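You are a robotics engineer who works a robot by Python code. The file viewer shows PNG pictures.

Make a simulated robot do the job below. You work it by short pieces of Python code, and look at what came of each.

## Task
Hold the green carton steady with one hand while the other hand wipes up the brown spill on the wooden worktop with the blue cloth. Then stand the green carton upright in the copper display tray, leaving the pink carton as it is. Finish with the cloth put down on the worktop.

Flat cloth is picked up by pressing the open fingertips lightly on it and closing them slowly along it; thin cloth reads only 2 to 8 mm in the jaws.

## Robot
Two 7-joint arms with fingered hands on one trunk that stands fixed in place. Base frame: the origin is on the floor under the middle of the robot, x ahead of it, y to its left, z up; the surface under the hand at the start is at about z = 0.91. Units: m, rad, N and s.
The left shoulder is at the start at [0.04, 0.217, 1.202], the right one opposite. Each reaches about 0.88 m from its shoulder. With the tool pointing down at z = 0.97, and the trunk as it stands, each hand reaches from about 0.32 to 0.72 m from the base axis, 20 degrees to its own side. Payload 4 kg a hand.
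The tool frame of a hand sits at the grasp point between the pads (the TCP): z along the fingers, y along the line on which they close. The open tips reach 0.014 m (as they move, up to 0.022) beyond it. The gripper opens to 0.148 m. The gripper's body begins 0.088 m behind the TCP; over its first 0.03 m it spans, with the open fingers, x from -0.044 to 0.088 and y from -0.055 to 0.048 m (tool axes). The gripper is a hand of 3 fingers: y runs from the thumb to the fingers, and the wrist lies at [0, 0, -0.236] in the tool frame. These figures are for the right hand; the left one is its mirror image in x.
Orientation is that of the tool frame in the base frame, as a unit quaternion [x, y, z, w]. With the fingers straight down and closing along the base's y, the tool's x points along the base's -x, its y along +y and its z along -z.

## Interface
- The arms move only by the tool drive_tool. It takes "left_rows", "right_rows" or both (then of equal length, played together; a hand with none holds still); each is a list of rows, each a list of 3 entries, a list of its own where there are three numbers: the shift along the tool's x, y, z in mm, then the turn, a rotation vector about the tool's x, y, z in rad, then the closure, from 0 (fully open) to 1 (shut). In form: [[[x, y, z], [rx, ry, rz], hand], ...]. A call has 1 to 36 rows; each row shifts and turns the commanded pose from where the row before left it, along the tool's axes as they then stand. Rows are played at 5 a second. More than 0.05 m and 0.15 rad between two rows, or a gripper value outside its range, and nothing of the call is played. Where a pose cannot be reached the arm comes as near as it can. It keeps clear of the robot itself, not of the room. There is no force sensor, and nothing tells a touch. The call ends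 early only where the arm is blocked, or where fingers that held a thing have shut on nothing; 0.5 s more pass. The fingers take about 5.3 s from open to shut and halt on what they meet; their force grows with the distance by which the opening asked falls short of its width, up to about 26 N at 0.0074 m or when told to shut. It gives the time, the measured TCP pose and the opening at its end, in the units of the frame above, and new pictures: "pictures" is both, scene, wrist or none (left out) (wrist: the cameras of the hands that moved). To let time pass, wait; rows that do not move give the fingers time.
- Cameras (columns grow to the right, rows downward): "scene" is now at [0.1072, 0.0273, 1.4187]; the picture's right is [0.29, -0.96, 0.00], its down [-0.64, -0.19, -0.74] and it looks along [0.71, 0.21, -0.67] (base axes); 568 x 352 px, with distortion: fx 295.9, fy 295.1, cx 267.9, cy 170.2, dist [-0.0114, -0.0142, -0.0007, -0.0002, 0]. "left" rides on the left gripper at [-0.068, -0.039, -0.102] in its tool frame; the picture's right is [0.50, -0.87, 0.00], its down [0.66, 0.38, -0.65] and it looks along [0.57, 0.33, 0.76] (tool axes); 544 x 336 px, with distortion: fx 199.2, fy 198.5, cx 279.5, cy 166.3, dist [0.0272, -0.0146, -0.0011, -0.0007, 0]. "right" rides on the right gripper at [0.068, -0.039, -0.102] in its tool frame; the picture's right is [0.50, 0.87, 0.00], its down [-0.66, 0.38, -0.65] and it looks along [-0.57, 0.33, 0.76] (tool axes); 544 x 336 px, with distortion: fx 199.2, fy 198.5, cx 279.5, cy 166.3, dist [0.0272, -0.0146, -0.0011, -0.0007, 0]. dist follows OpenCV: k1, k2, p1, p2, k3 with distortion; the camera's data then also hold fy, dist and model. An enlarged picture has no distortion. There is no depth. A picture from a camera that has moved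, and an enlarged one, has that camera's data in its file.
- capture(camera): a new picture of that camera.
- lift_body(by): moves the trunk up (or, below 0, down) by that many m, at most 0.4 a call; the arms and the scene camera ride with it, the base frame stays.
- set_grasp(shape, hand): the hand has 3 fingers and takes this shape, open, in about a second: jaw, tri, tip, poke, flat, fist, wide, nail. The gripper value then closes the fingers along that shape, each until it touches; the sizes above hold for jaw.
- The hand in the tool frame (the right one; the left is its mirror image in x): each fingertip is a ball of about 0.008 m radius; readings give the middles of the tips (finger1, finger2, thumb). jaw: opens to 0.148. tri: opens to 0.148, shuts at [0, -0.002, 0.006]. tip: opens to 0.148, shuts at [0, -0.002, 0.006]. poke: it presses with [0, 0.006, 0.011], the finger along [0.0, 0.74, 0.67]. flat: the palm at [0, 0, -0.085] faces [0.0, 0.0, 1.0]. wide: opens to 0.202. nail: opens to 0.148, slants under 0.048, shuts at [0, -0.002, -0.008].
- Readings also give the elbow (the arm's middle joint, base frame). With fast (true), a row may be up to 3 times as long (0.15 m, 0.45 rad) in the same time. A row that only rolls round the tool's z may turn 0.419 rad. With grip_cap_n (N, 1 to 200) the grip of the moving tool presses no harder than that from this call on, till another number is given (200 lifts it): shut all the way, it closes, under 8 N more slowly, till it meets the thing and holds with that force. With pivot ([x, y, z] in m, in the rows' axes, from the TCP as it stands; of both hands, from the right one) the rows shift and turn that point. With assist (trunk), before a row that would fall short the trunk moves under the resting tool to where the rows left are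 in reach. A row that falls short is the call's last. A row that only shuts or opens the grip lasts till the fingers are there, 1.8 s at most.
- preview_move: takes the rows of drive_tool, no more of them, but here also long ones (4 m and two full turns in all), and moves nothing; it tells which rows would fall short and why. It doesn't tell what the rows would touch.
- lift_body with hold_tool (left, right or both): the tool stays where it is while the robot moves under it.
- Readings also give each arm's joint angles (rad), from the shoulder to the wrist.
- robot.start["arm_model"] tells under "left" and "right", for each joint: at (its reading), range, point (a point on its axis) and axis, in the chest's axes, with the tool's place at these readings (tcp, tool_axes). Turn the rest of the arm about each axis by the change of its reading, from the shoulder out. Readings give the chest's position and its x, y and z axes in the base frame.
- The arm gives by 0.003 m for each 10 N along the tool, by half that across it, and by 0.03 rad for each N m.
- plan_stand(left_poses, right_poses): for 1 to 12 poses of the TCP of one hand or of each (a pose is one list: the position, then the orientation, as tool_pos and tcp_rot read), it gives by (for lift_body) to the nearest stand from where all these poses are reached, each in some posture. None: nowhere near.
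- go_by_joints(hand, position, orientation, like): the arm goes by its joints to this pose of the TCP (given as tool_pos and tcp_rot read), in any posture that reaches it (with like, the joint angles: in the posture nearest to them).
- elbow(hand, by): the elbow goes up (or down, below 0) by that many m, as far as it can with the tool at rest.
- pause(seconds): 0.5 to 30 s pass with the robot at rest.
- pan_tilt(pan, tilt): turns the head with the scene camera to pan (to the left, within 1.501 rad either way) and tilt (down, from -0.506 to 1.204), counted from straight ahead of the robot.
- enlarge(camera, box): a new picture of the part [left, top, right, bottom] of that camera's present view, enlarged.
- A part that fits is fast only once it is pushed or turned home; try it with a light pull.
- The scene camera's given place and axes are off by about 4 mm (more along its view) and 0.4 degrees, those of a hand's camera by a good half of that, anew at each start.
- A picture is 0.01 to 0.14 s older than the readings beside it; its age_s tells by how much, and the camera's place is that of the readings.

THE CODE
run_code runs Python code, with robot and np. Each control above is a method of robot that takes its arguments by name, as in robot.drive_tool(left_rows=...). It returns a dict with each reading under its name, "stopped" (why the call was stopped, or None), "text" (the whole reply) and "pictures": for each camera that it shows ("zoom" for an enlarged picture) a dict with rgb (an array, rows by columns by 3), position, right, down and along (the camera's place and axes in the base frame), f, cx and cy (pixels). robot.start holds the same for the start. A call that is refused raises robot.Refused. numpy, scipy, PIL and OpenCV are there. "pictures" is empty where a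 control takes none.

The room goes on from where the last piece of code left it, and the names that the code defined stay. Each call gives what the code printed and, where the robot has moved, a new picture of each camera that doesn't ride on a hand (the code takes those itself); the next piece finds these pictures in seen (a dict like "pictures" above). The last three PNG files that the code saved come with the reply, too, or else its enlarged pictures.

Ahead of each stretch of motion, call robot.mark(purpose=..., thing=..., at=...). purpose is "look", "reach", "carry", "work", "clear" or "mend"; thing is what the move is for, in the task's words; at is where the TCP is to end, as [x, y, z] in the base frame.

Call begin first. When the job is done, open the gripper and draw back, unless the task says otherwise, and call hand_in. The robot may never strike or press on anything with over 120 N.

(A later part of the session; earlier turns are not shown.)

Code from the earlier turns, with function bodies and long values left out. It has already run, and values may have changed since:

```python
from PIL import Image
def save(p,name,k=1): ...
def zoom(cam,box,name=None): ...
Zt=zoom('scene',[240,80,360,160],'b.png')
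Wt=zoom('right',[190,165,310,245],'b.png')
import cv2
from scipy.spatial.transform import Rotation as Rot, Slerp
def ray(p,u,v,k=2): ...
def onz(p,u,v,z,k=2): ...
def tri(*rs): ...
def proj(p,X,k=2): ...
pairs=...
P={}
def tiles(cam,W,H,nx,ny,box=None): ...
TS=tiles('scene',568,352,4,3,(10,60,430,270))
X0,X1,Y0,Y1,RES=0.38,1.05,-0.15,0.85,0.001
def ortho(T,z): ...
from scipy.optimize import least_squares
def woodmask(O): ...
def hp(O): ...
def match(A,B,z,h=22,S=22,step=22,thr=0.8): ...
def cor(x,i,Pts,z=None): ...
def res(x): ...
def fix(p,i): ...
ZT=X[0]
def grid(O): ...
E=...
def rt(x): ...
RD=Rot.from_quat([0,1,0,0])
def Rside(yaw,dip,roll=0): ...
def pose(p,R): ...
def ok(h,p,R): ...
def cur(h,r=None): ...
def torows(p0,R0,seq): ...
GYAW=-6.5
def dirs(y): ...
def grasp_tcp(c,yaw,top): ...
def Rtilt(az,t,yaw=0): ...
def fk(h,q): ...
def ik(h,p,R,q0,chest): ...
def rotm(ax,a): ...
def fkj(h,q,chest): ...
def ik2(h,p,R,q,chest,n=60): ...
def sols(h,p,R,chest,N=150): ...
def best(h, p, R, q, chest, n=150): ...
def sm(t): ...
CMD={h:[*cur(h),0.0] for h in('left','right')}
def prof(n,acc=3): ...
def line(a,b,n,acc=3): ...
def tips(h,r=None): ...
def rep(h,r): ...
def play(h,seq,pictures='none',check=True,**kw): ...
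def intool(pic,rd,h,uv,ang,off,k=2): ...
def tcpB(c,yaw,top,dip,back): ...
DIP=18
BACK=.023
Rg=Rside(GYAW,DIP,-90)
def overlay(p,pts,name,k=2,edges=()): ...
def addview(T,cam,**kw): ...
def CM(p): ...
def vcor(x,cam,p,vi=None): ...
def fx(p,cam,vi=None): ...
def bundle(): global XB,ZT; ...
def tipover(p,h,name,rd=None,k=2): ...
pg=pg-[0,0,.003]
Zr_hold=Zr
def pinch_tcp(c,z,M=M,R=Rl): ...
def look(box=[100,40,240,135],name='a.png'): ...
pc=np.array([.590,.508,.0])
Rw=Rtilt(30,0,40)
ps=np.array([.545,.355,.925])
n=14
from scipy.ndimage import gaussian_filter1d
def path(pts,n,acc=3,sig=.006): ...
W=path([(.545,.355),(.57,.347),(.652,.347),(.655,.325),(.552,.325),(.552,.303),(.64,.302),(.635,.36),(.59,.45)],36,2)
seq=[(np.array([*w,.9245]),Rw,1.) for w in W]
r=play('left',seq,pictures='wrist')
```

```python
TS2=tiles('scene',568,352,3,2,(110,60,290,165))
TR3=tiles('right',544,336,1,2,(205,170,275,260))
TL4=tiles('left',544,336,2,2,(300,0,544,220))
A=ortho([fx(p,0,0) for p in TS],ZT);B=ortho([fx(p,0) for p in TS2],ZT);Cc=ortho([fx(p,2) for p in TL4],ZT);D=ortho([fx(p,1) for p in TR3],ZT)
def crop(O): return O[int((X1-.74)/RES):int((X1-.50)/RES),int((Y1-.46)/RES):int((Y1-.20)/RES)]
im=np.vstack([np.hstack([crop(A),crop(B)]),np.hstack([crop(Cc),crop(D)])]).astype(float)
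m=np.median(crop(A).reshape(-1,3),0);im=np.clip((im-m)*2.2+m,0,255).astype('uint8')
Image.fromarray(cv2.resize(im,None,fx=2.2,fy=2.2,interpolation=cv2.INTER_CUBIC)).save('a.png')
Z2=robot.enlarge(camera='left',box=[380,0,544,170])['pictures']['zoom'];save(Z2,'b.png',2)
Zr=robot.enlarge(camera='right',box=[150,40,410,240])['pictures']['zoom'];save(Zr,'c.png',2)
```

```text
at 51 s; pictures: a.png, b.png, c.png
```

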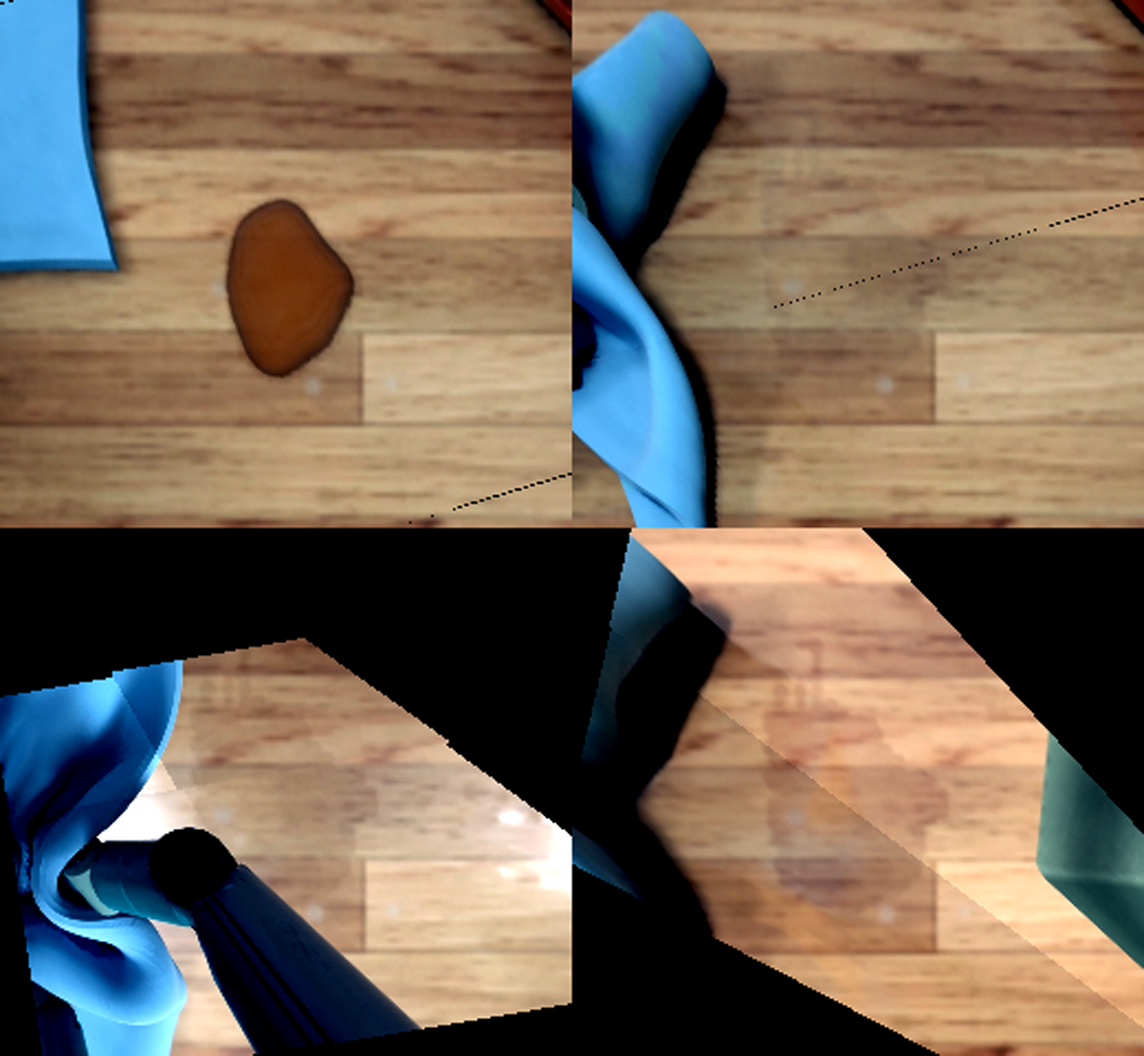

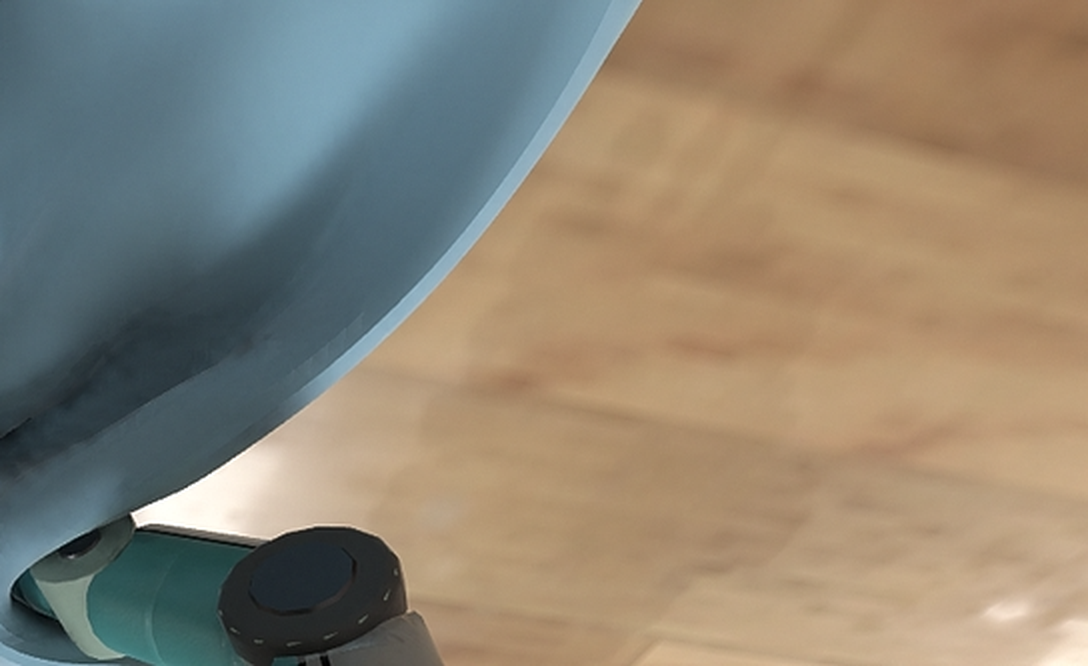

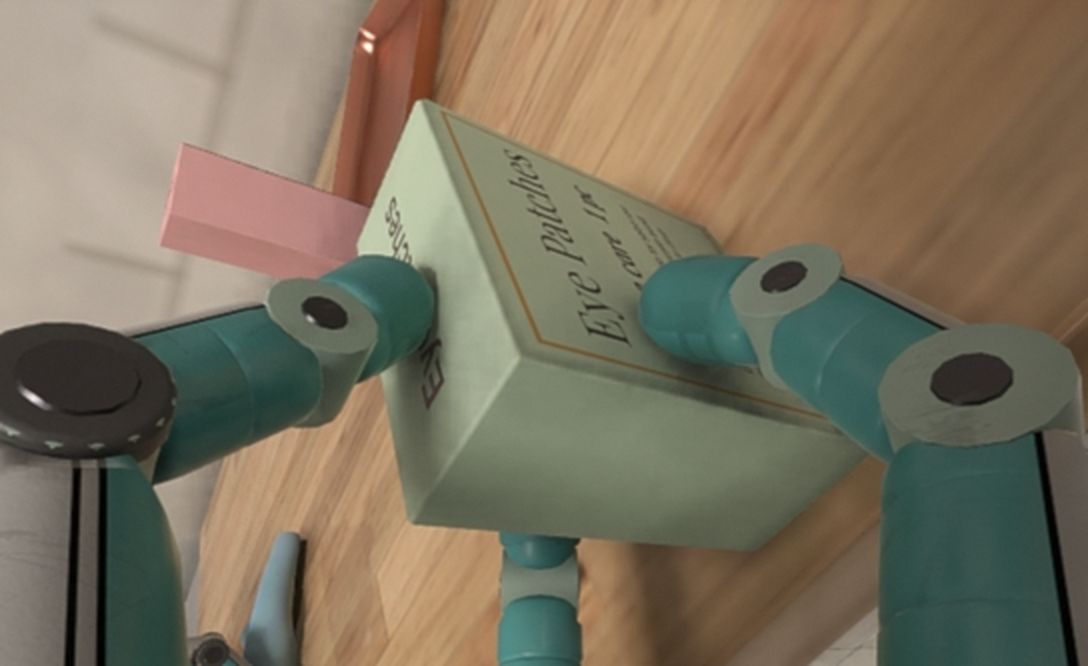

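```python
W=path([(.59,.45),(.577,.38),(.577,.308),(.598,.30),(.598,.365),(.619,.365),(.619,.298),(.642,.322),(.642,.375),(.595,.475)],34,2)
seq=[(np.array([*w,.9245+.002*max(0,i-30)/3]),Rw,1.) for i,w in enumerate(W)]
robot.mark(purpose='work',thing='brown spill',at=[float(a) for a in seq[-1][0]])
r=play('left',seq,pictures='none')
B1,D1=B,D
TS2=tiles('scene',568,352,3,2,(110,60,290,165));TR3=tiles('right',544,336,1,2,(205,170,275,260))
B=ortho([fx(p,0) for p in TS2],ZT);D=ortho([fx(p,1) for p in TR3],ZT)
im=np.vstack([np.hstack([crop(B1),crop(B)]),np.hstack([crop(D1),crop(D)])]).astype(float);im=np.clip((im-m)*2.2+m,0,255).astype('uint8')
Image.fromarray(cv2.resize(im,None,fx=2.2,fy=2.2,interpolation=cv2.INTER_CUBIC)).save('b.png')
Zs=look([70,25,310,170]);print(r['right_finger_gap'],r['right_fingertips'],r['right_tool_pos'])
```

```text
left t 58.0 stop None pos [0.5945 0.474  0.9306] err mm [-0.5 -1.   4.1] rot err [-0.004 -0.001 -0.   ] gap 0.0129
  tips tool [[-0.0133, 0.0036, 0.0046], [0.0088, 0.0083, 0.0034], [0.0004, -0.011, 0.0054]] 
  tips base [[0.6024, 0.4853, 0.926], [0.5824, 0.4747, 0.9272], [0.6013, 0.4653, 0.9252]] 
  q [1.808, 0.75, -1.616, 0.754, -2.32, 2.215, -1.656] elbow [0.321, 0.4432, 1.1078] chest [0.0031, 0.0004, 1.044]
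0.0476 [[0.0266, 0.0151, 0.0052], [-0.0254, 0.0147, 0.0048], [-0.0003, -0.0296, 0.0048]] [0.4576, 0.0752, 0.9781]
at 58 s; pictures: scene, b.png, a.png
```

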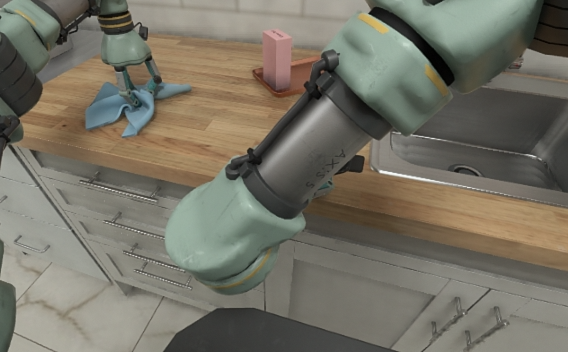

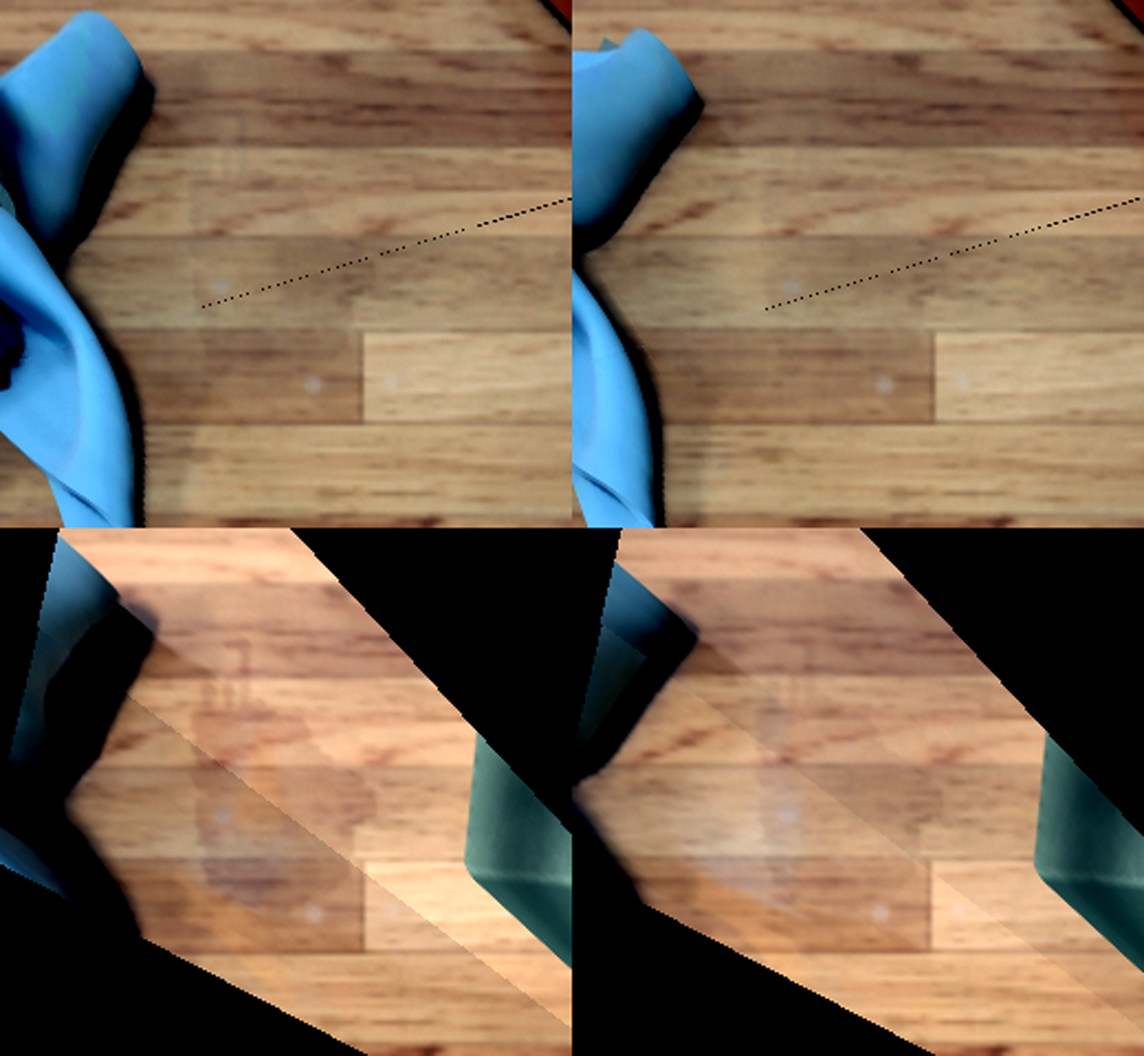

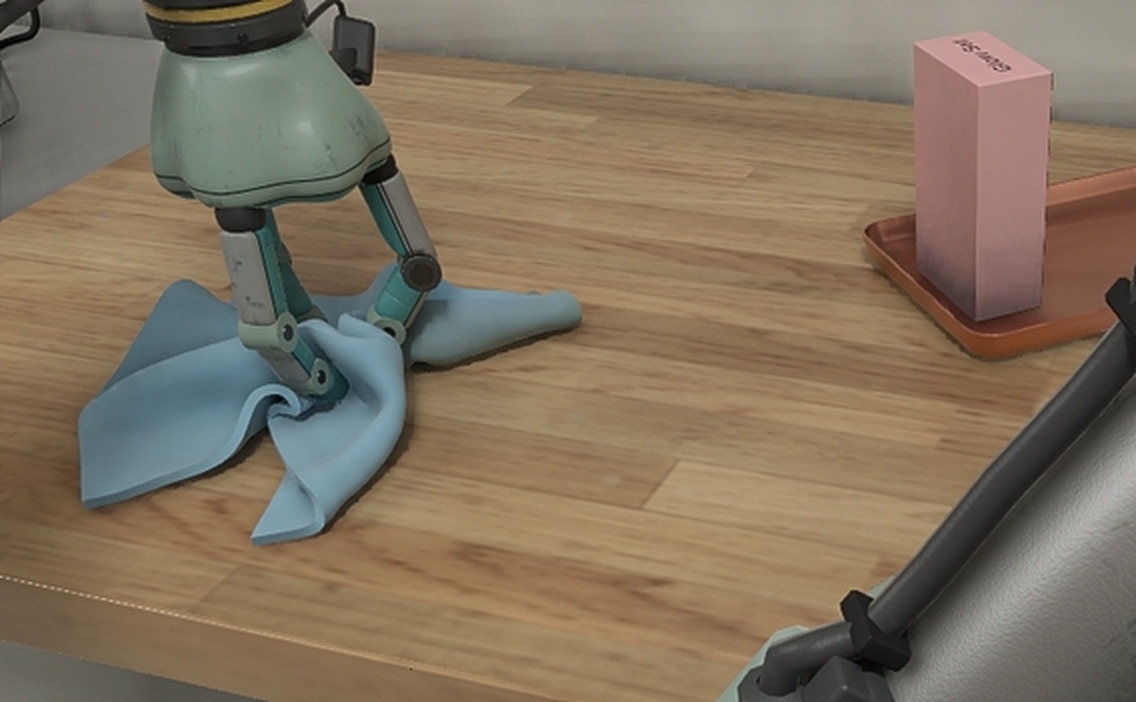

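```python
Zt_,Wt_=fx(Zt,0,0),fx(Wt,1,1)
for k_ in E: E[k_]=[(Zt_,E[k_][0][1]),(Wt_,E[k_][1][1])]
st=least_squares(rt,[.84,.15,-.78,.24,.15,.93]);print(st.x,np.degrees(st.x[2]),np.abs(st.fun).max())
TC=st.x[:2];TU=np.array([np.cos(st.x[2]),np.sin(st.x[2])]);TV=np.array([-TU[1],TU[0]])
for n_ in('pink bottom near','pink bottom right','pink top right'):
    a_,u,v,b,s_,t=pairs[n_]; P[n_],e=tri(ray(fx(a_,0,0),u,v),ray(fx(b,1,1),s_,t));print(n_,P[n_],e,(P[n_][:2]-TC)@TU,(P[n_][:2]-TC)@TV)
cpl=TC+0.026*TU-0.012*TV;PYAW=25
pp=np.array([*cpl,pg[2]+.003])-BACK*dirs(PYAW)[0];Rp=Rside(PYAW,DIP,-90)
print(pp,np.linalg.norm(pp+Rp.apply([0,0,-.236])-[.0393,-.2163,1.043]))
robot.mark(purpose='carry',thing='green carton',at=[float(a) for a in pp])
seq=[(pg+[.02*t*t,-.003*t*t,.035*t],Rg,.72) for t in prof(6,2)]
r=play('right',seq,grip_cap_n=12)
Zr=robot.enlarge(camera='right',box=[150,40,410,240])['pictures']['zoom'];save(Zr,'c.png',2)
Z2=robot.enlarge(camera='left',box=[440,200,544,336])['pictures']['zoom'];save(Z2,'b.png',2)
```

```text
[ 0.843   0.1544 -0.8063  0.24    0.1488  0.9256] -46.19472467435852 0.001270700618644538
pink bottom near [0.743  0.1994 0.9188] [0.0005, 0.0005] -0.10173541326939854 -0.041065882518963044
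pink bottom right [0.7728 0.1723 0.916 ] [0.0001, 0.0001] -0.061516783124730356 -0.038300222385940705
pink top right [0.7743 0.1732 1.0334] [0.0001, 0.0001] -0.061111376827599276 -0.03668238650042217
[0.8315 0.1177 0.981 ] 0.6356090814286919
right t 60.2 stop None pos [0.4782 0.0716 1.0132] err mm [-0.3 -1.5  0.2] rot err [-0.001  0.003 -0.001] gap 0.0466
  tips tool [[0.0266, 0.0151, 0.0052], [-0.0254, 0.0147, 0.0048], [-0.0003, -0.0296, 0.0048]] 
  tips base [[0.4754, 0.0451, 0.9973], [0.4811, 0.0968, 0.9977], [0.4919, 0.0704, 1.0398]] 
  q [2.32, -0.232, -1.972, 2.101, -2.744, 2.065, 1.77] elbow [0.3042, -0.1018, 1.2732] chest [0.0043, 0.0013, 1.0427]
at 60 s; pictures: scene, c.png, b.png
```

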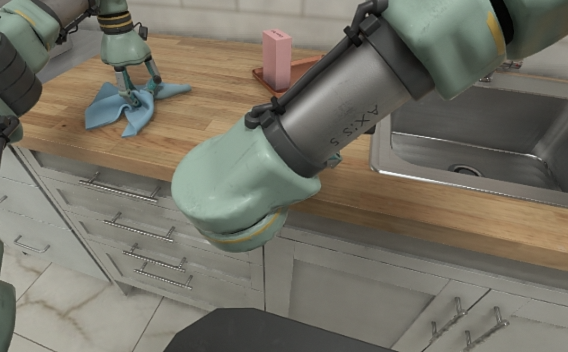

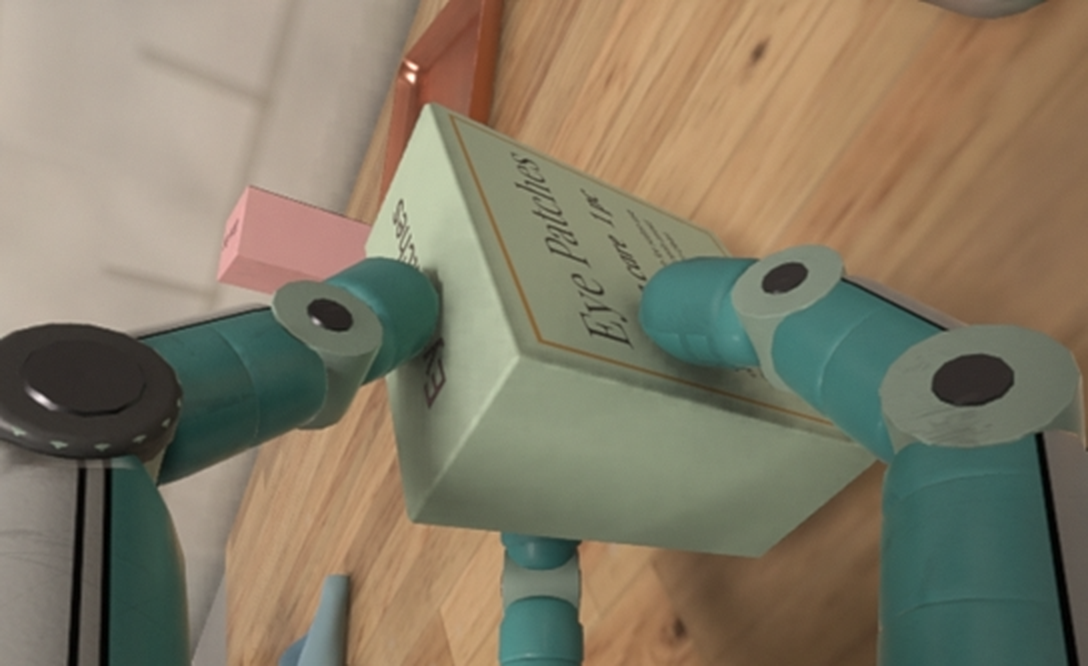

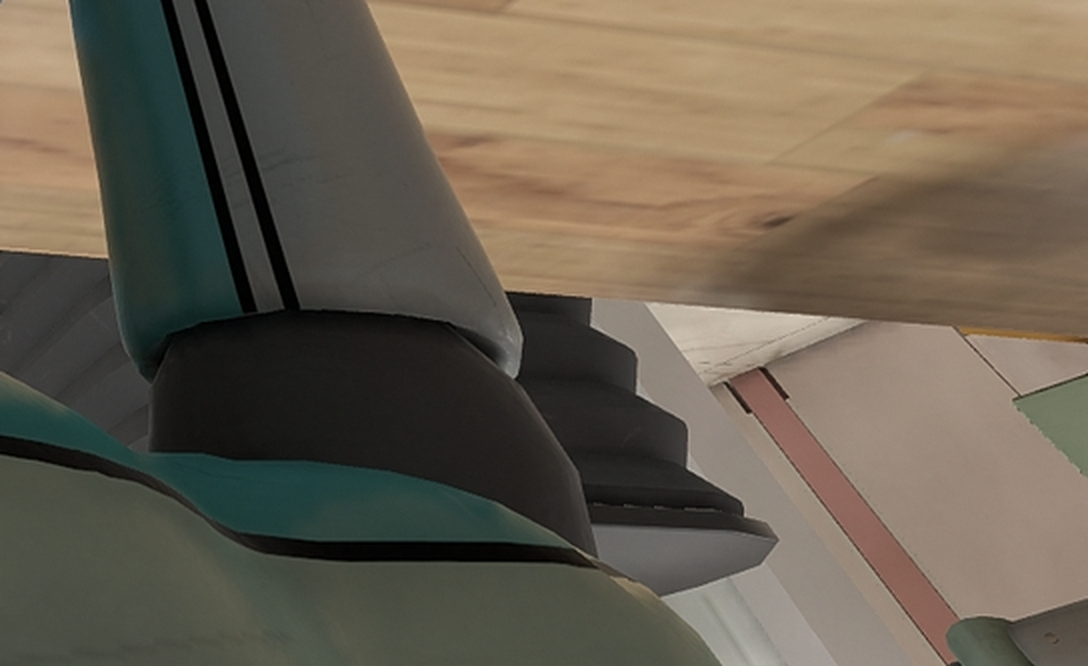

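```python
GD=np.array([.084,.039,.0885])
CN={'fr':(1,-1,1),'nr':(-1,-1,1),'nl':(-1,1,1),'fl':(1,1,1),'bnl':(-1,1,-1),'bnr':(-1,-1,-1),'bfr':(1,-1,-1),'bfl':(1,1,-1)}
def fitbox(obs,c0,yaw0):
    def f(x):
        R=Rot.from_euler('ZYX',x[3:],degrees=True)
        return np.concatenate([proj(p,x[:3]+R.apply(GD/2*CN[k]))-uv for p,d in obs for k,uv in d.items()])
    so=least_squares(f,[*c0,yaw0,0,0],x_scale=[.001]*3+[1]*3);x=so.x;R=Rot.from_euler('ZYX',x[3:],degrees=True)
    print('box',x,'res',np.abs(so.fun).max());return x[:3],R
cb,Rb=fitbox([(fx(Zr,1),{'fr':(429,104),'nr':(521,355),'nl':(413,521),'fl':(364,250),'bnl':(762,557)})],[.5,.07,.99],-6)
fitbox([(fx(Zr_hold,1),{'fr':(420,99),'nr':(519,354),'nl':(411,522),'fl':(355,245),'bnl':(750,550)})],[.5,.07,.96],-6)
p0=CMD['right'][0];top=pp+[0,0,.03];n=20
W=path([p0,(.58,.055,1.03),(.70,.062,1.028),top],n,5,sig=.03)
seq=[(w,Rside(GYAW+(PYAW-GYAW)*t**1.4,DIP-1.2*t,-90),.72) for w,t in zip(W,prof(n,5))]
r=play('right',seq,pictures='wrist')
if r:
    Zr=robot.enlarge(camera='right',box=[150,40,410,240])['pictures']['zoom'];save(Zr,'c.png',2)
    Zs=look([240,15,380,110]);save(r['pictures']['right'],'r.png',2)
```

```text
box [ 0.4992  0.0679  0.9886 -4.9608  1.5236 -0.2721] res 2.894403351662163
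box [ 0.4831  0.0726  0.9554 -5.2707 -0.0508  0.2708] res 1.7847158507273093
right t 64.9 stop None pos [0.8343 0.1188 1.012 ] err mm [2.8 1.1 1. ] rot err [-0.001 -0.006  0.002] gap 0.0465
  tips tool [[0.0253, 0.0151, 0.0057], [-0.0251, 0.0148, 0.0056], [0.0004, -0.0279, 0.005]] 
  tips base [[0.8461, 0.0963, 0.996], [0.8247, 0.142, 0.9961], [0.846, 0.1239, 1.0373]] 
  q [1.751, -0.145, -1.983, 0.613, -2.112, 0.367, 0.864] elbow [0.3915, -0.1367, 1.0966] chest [0.0044, 0.0012, 1.0436]
at 65 s; pictures: scene, c.png, a.png, r.png
```

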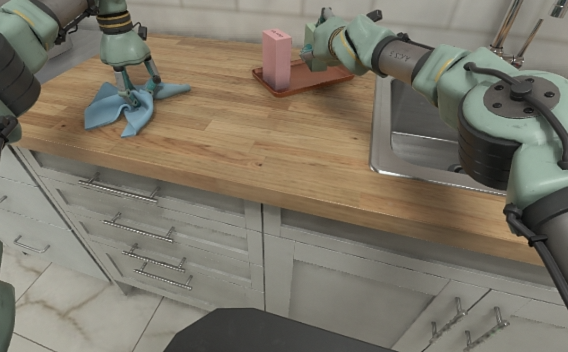

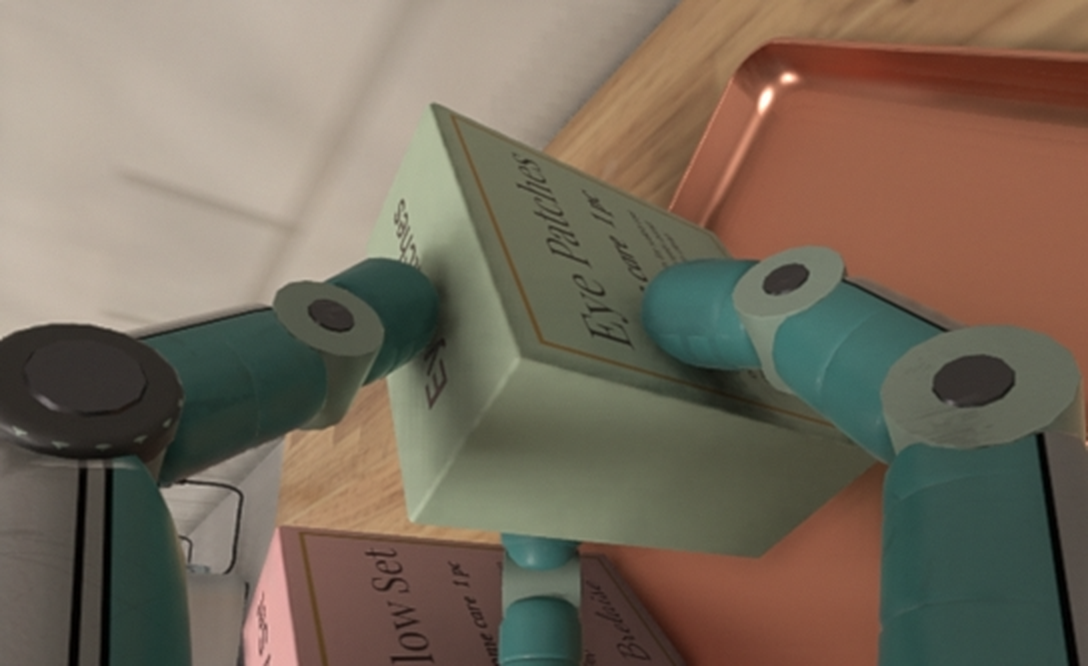

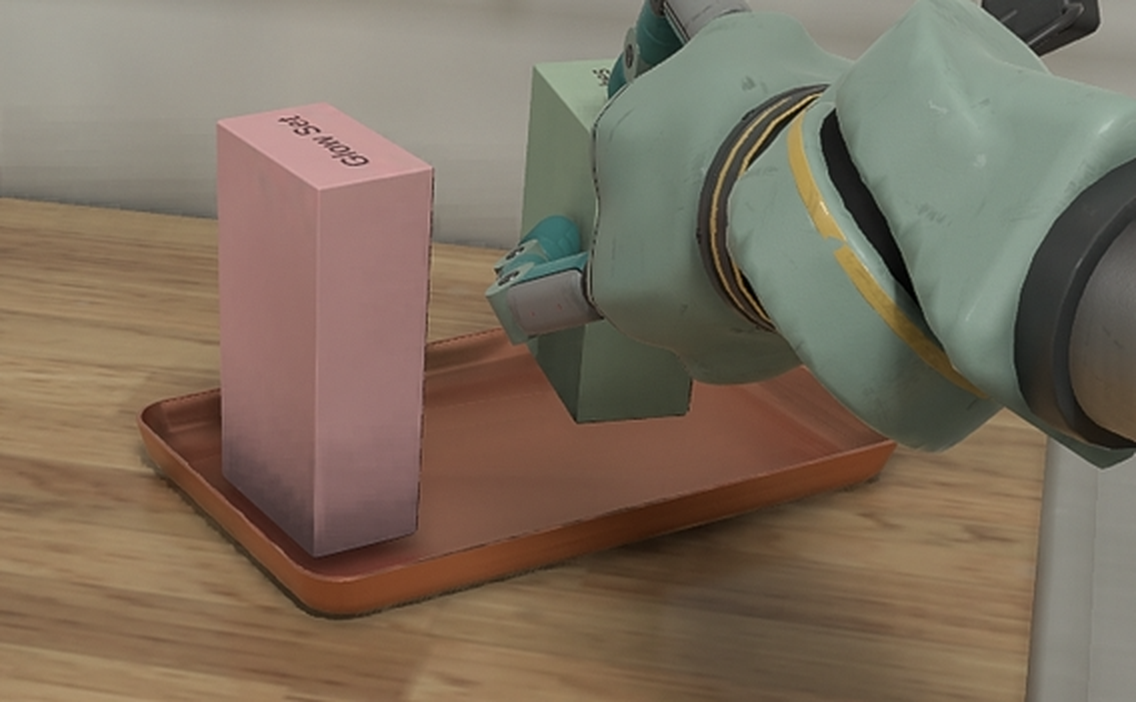

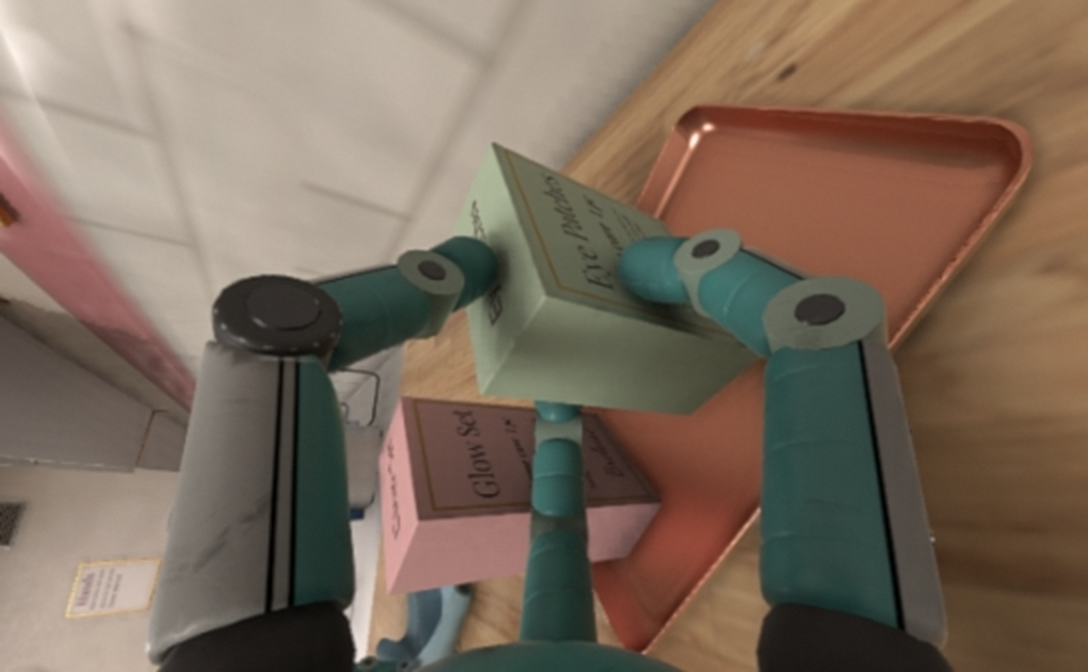

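```python
R5=fx(r['pictures']['right'],1)
cb,Rb=fitbox([(fx(Zr,1),{'fr':(432,104),'nr':(523,356),'nl':(413,520),'fl':(366,250),'bnl':(762,558)})],[.85,.12,.99],25)
for k in('bnl','bnr','bfr','bfl'):
    q=cb+Rb.apply(GD/2*CN[k]);print(k,q,'u,v',round((q[:2]-TC)@TU,4),round((q[:2]-TC)@TV,4),proj(fx(Zs,0),q))
for uv in[(1020,190),(895,347),(757,513),(660,637),(900,114),(650,172)]:
    q=onz(R5,*uv,.9256);print('rim',round((q[:2]-TC)@TU,4),round((q[:2]-TC)@TV,4))
print('pink bottom',tri(ray(R5,663,502),ray(fx(Zs,0),416,533)),'top',tri(ray(R5,418,519),ray(fx(Zs,0),433,167)))
```

```text
box [ 0.8549  0.1268  0.9888 26.4883  0.3297 -0.2465] res 3.0125204528219456
bnl [0.8085 0.1253 0.9447] u,v -0.0029 -0.0451 [580.5244 424.2705]
bnr [0.8259 0.0904 0.9449] u,v 0.0344 -0.0567 [692.0225 415.0128]
bfr [0.9011 0.1278 0.9444] u,v 0.0594 0.0234 [620.7566 320.2468]
bfl [0.8837 0.1627 0.9442] u,v 0.0221 0.0351 [517.5431 328.2444]
rim 0.1031 -0.0792
rim 0.0533 -0.0789
rim -0.0209 -0.0774
rim -0.0971 -0.0774
rim 0.1202 -0.0377
rim 0.082 0.0756
pink bottom (array([0.7736, 0.172 , 0.9151]), [0.0005, 0.0005]) top (array([0.7739, 0.1724, 1.0344]), [0.0001, 0.0001])
at 65 s; pictures: none, as the robot has not moved
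```

```python
p0,Rp,_=CMD['right'];pp=p0+[0,0,-.0308]
robot.mark(purpose='carry',thing='green carton',at=[float(a) for a in pp])
seq=[(p0+(pp-p0)*t,Rp,.72) for t in(.15,.4,.63,.8,.91,.97,1)]
r=play('right',seq,pictures='wrist')
if r:
    Zr=robot.enlarge(camera='right',box=[150,40,410,240])['pictures']['zoom'];save(Zr,'c.png',2)
    Zs=look([240,15,380,110])
```

```text
right t 66.7 stop None pos [0.8338 0.1176 0.9832] err mm [ 2.3 -0.1  3. ] rot err [-0.001 -0.007 -0.001] gap 0.046
  tips tool [[0.0255, 0.015, 0.0046], [-0.0241, 0.0152, 0.0053], [0.0004, -0.0279, 0.005]] 
  tips base [[0.8447, 0.0945, 0.9676], [0.8244, 0.1397, 0.967], [0.8455, 0.1227, 1.0085]] 
  q [1.698, -0.138, -1.967, 0.627, -2.281, 0.356, 0.998] elbow [0.3972, -0.1367, 1.0776] chest [0.0041, 0.0011, 1.0437]
at 67 s; pictures: scene, c.png, a.png
```

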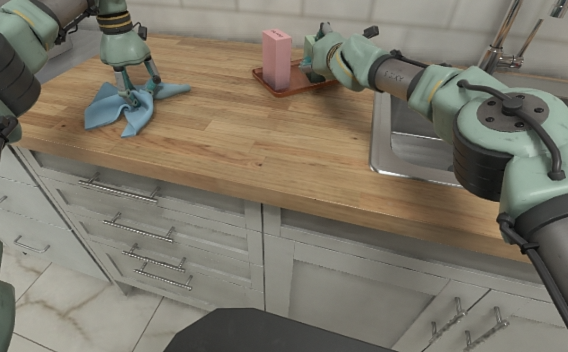

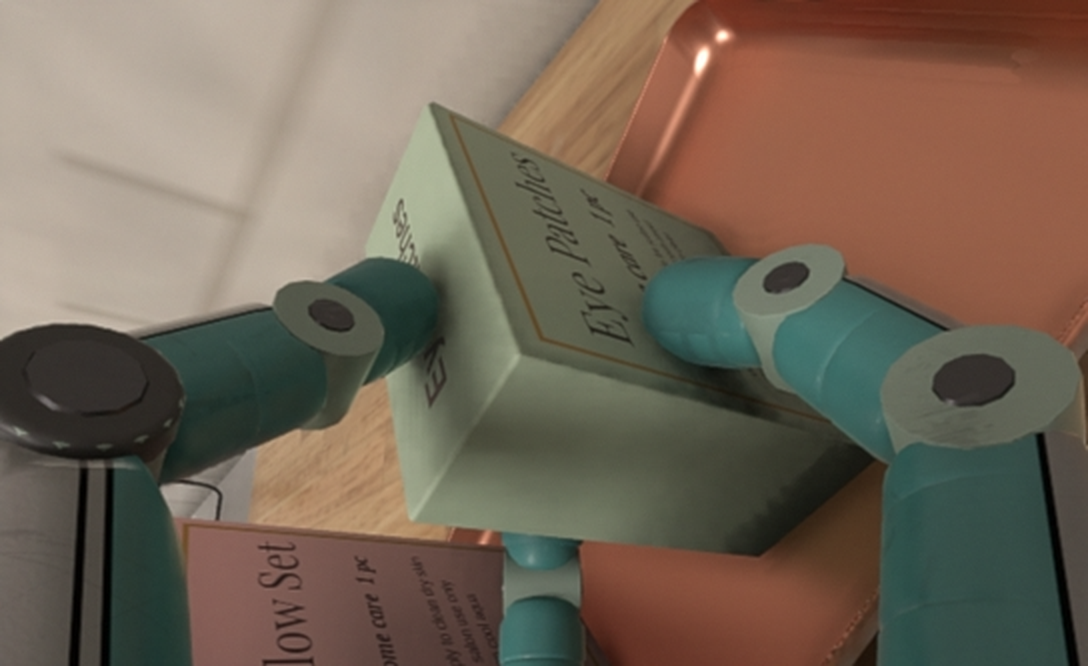

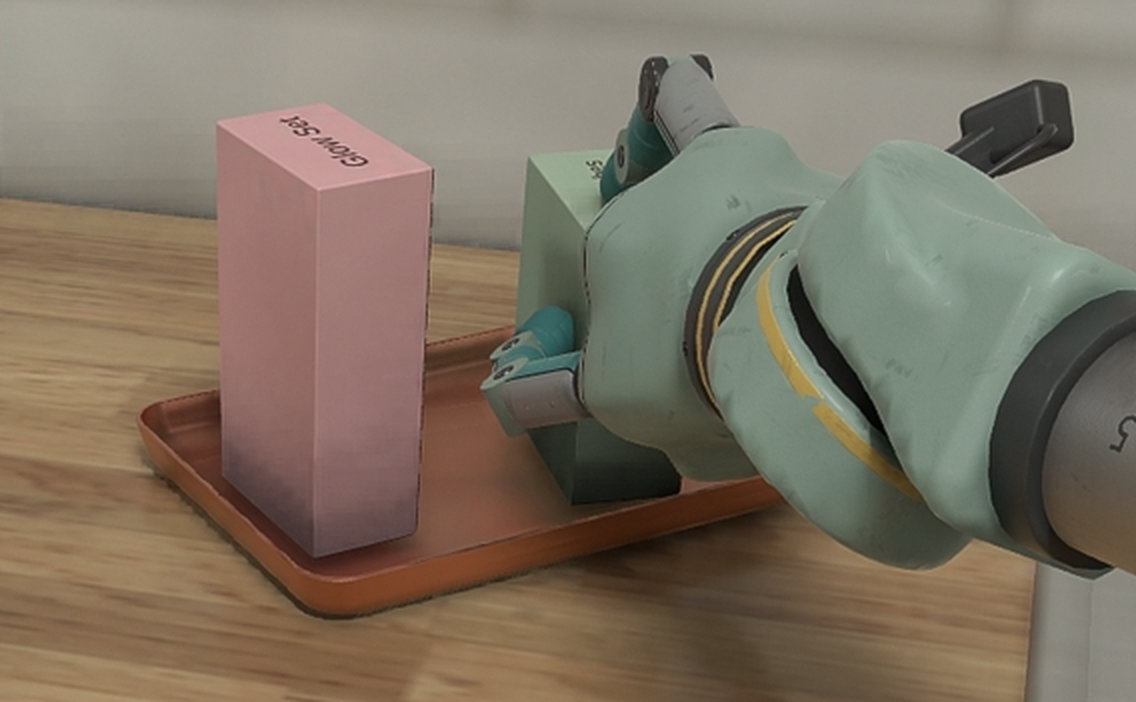

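```python
a,n=dirs(26);end=pp-a*.15+[0,0,.075]
robot.mark(purpose='clear',thing='green carton',at=[float(x) for x in end])
r=play('right',[(pp+[0,0,.001],Rp,.66),(pp+[0,0,.001],Rp,.55)])
if r and r['right_finger_gap']>.06:
    p0=CMD['right'][0]
    r=play('right',[(p0+(end-p0)*[t,t,t**1.3],Rp,.55) for t in prof(11,4)],pictures='wrist')
    save(r['pictures']['right'],'r.png',2)
Zs=look([240,15,380,110])
```

```text
right t 68.1 stop None pos [0.8346 0.1187 0.9814] err mm [3.1 1.  0.2] rot err [-0.001 -0.006  0.002] gap 0.0672
  tips tool [[0.0364, 0.0213, 0.0064], [-0.0364, 0.0206, 0.0047], [0.0003, -0.0407, 0.0063]] 
  tips base [[0.8502, 0.0857, 0.9593], [0.8179, 0.151, 0.9602], [0.8506, 0.126, 1.0186]] 
  q [1.698, -0.136, -1.967, 0.632, -2.288, 0.358, 1.004] elbow [0.3949, -0.1389, 1.0799] chest [0.0043, 0.0012, 1.0436]
right t 70.6 stop None pos [0.696  0.0516 1.0555] err mm [-0.7 -0.3  0.3] rot err [ 0.001 -0.007  0.002] gap 0.066
  tips tool [[0.0367, 0.0199, 0.0055], [-0.0357, 0.0208, 0.0059], [0.0003, -0.0407, 0.0063]] 
  tips base [[0.7113, 0.0182, 1.0349], [0.6807, 0.0838, 1.0338], [0.712, 0.0588, 1.0928]] 
  q [1.981, 0.293, -1.909, 1.651, -2.824, 0.913, 1.368] elbow [0.3704, -0.2942, 1.1768] chest [0.0057, 0.0003, 1.0431]
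at 71 s; pictures: scene, r.png, a.png
```

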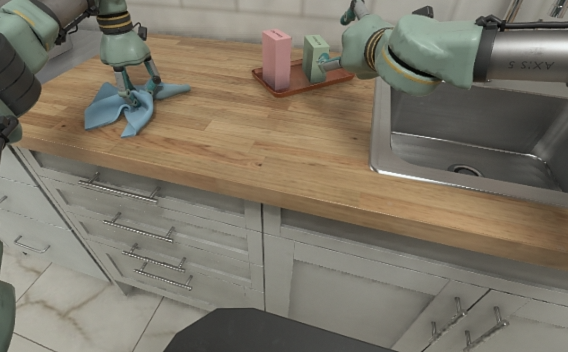

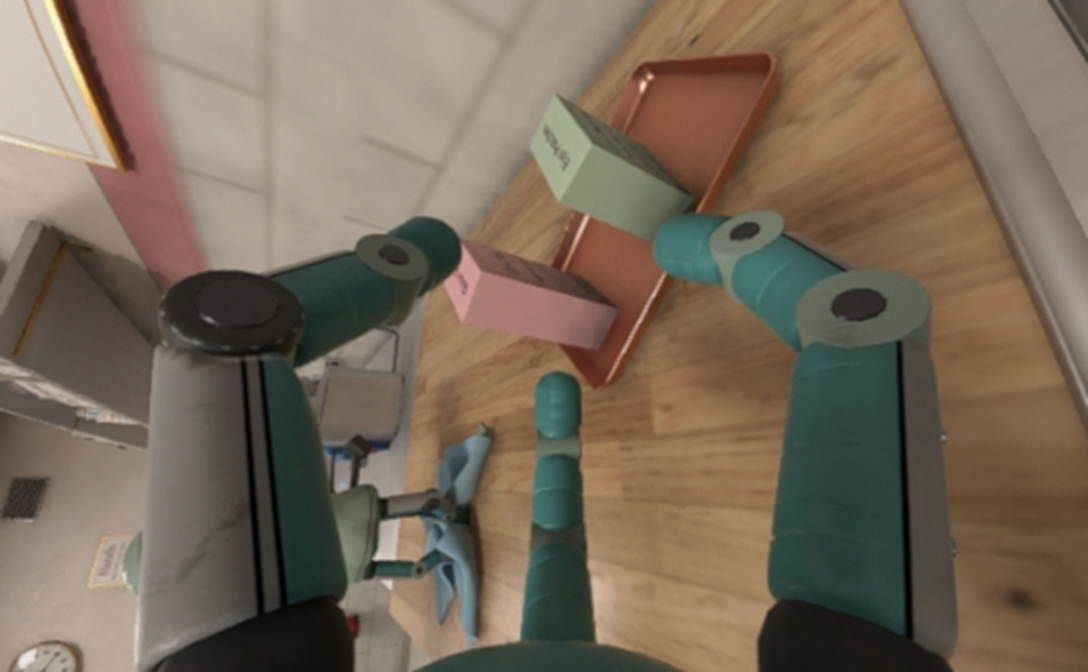

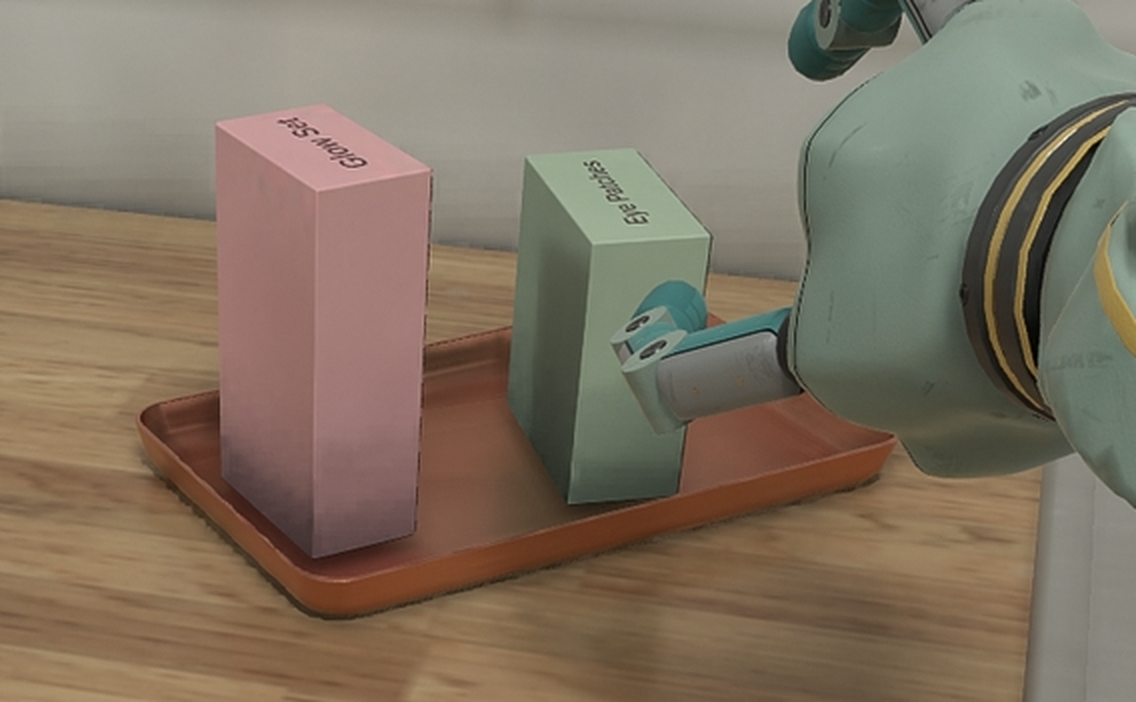

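```python
p0=CMD['left'][0];end=np.array([.52,.45,1.07])
robot.mark(purpose='clear',thing='blue cloth',at=[float(x) for x in end])
seq=[(p0+[0,0,.014*(i+1)/12],Rw,1-.45*(i+1)/12) for i in range(12)]
p1=seq[-1][0]
seq+=[(p1+(end-p1)*[t**1.6,t**1.6,t],Rw,.55-.45*(i+1)/13) for i,t in enumerate(prof(13,5))]
r=play('left',seq,pictures='wrist')
if r: save(r['pictures']['left'],'l.png',2);Zs=look([50,50,270,170])
```

```text
left t 76.2 stop None pos [0.5211 0.4505 1.0691] err mm [ 1.1  0.5 -0.9] rot err [-0.004 -0.001 -0.   ] gap 0.1328
  tips tool [[-0.0651, 0.037, 0.0059], [0.0648, 0.0372, 0.0056], [0.0, -0.0739, 0.0068]] 
  tips base [[0.5472, 0.5207, 1.063], [0.4476, 0.4373, 1.0634], [0.5686, 0.3939, 1.0626]] 
  q [2.206, 0.836, -1.843, 1.031, -2.347, 2.562, -1.719] elbow [0.2589, 0.4685, 1.1953] chest [0.0057, 0.0006, 1.0444]
at 76 s; pictures: scene, l.png, a.png
```

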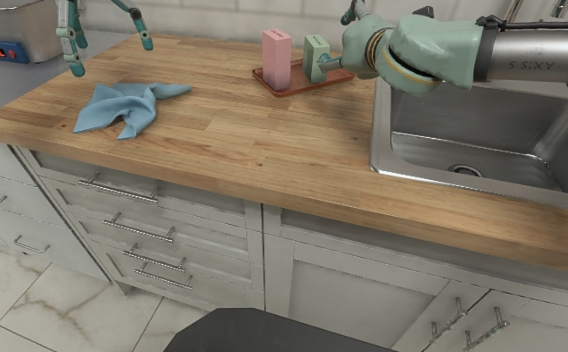

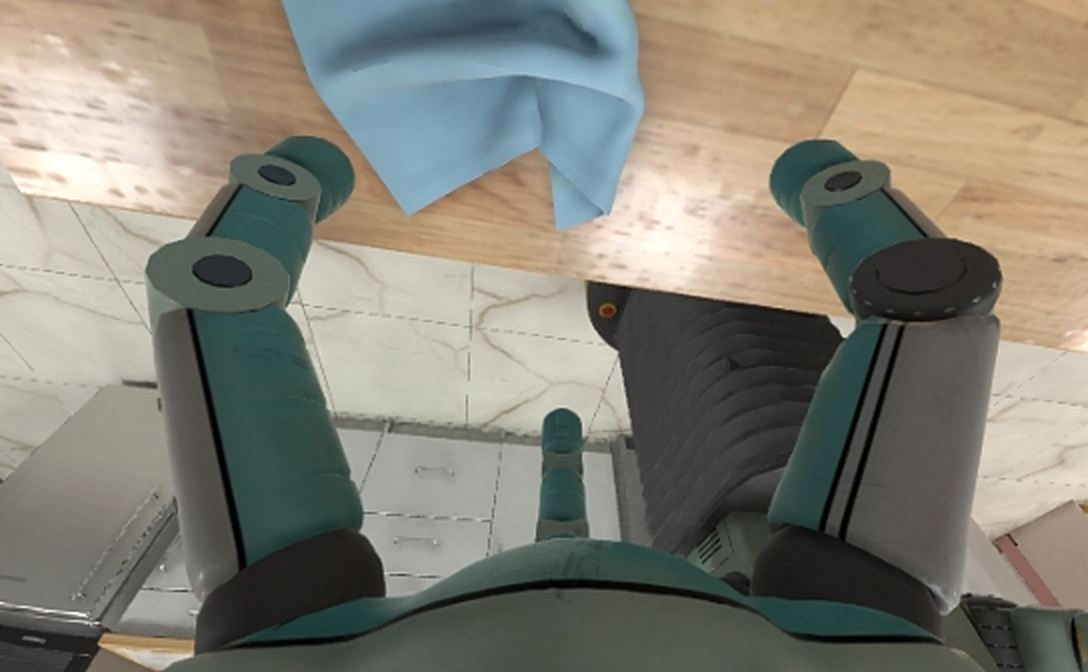

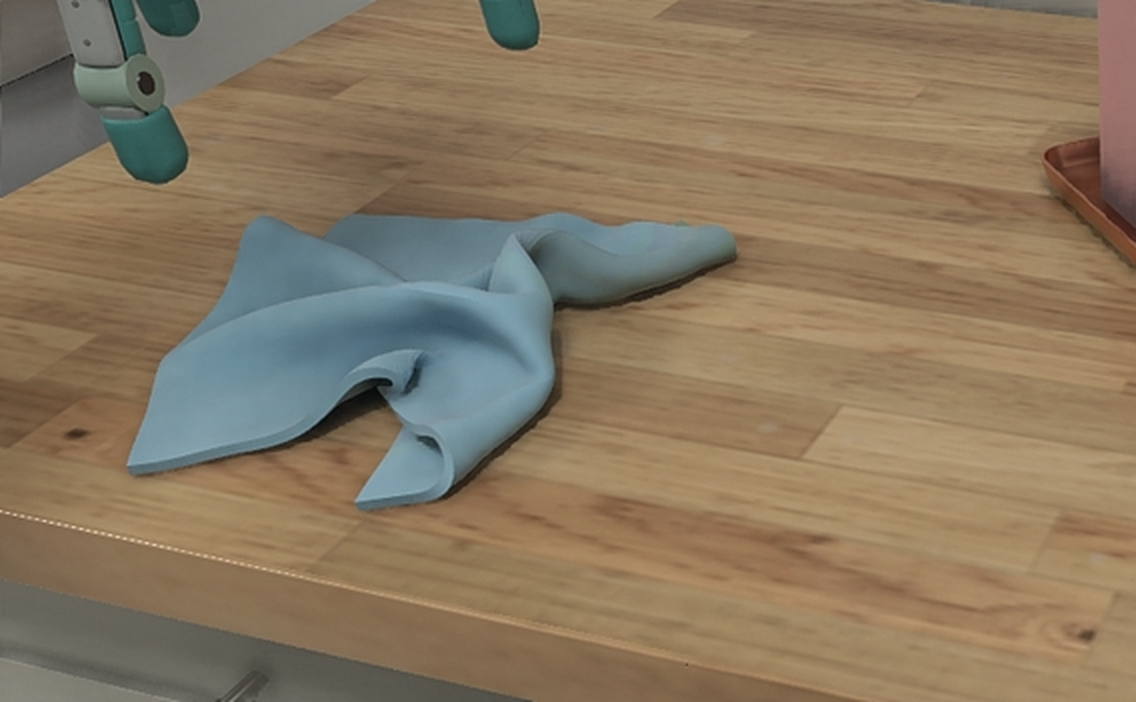

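Request:
hand_in()

```text
Handed in.
```

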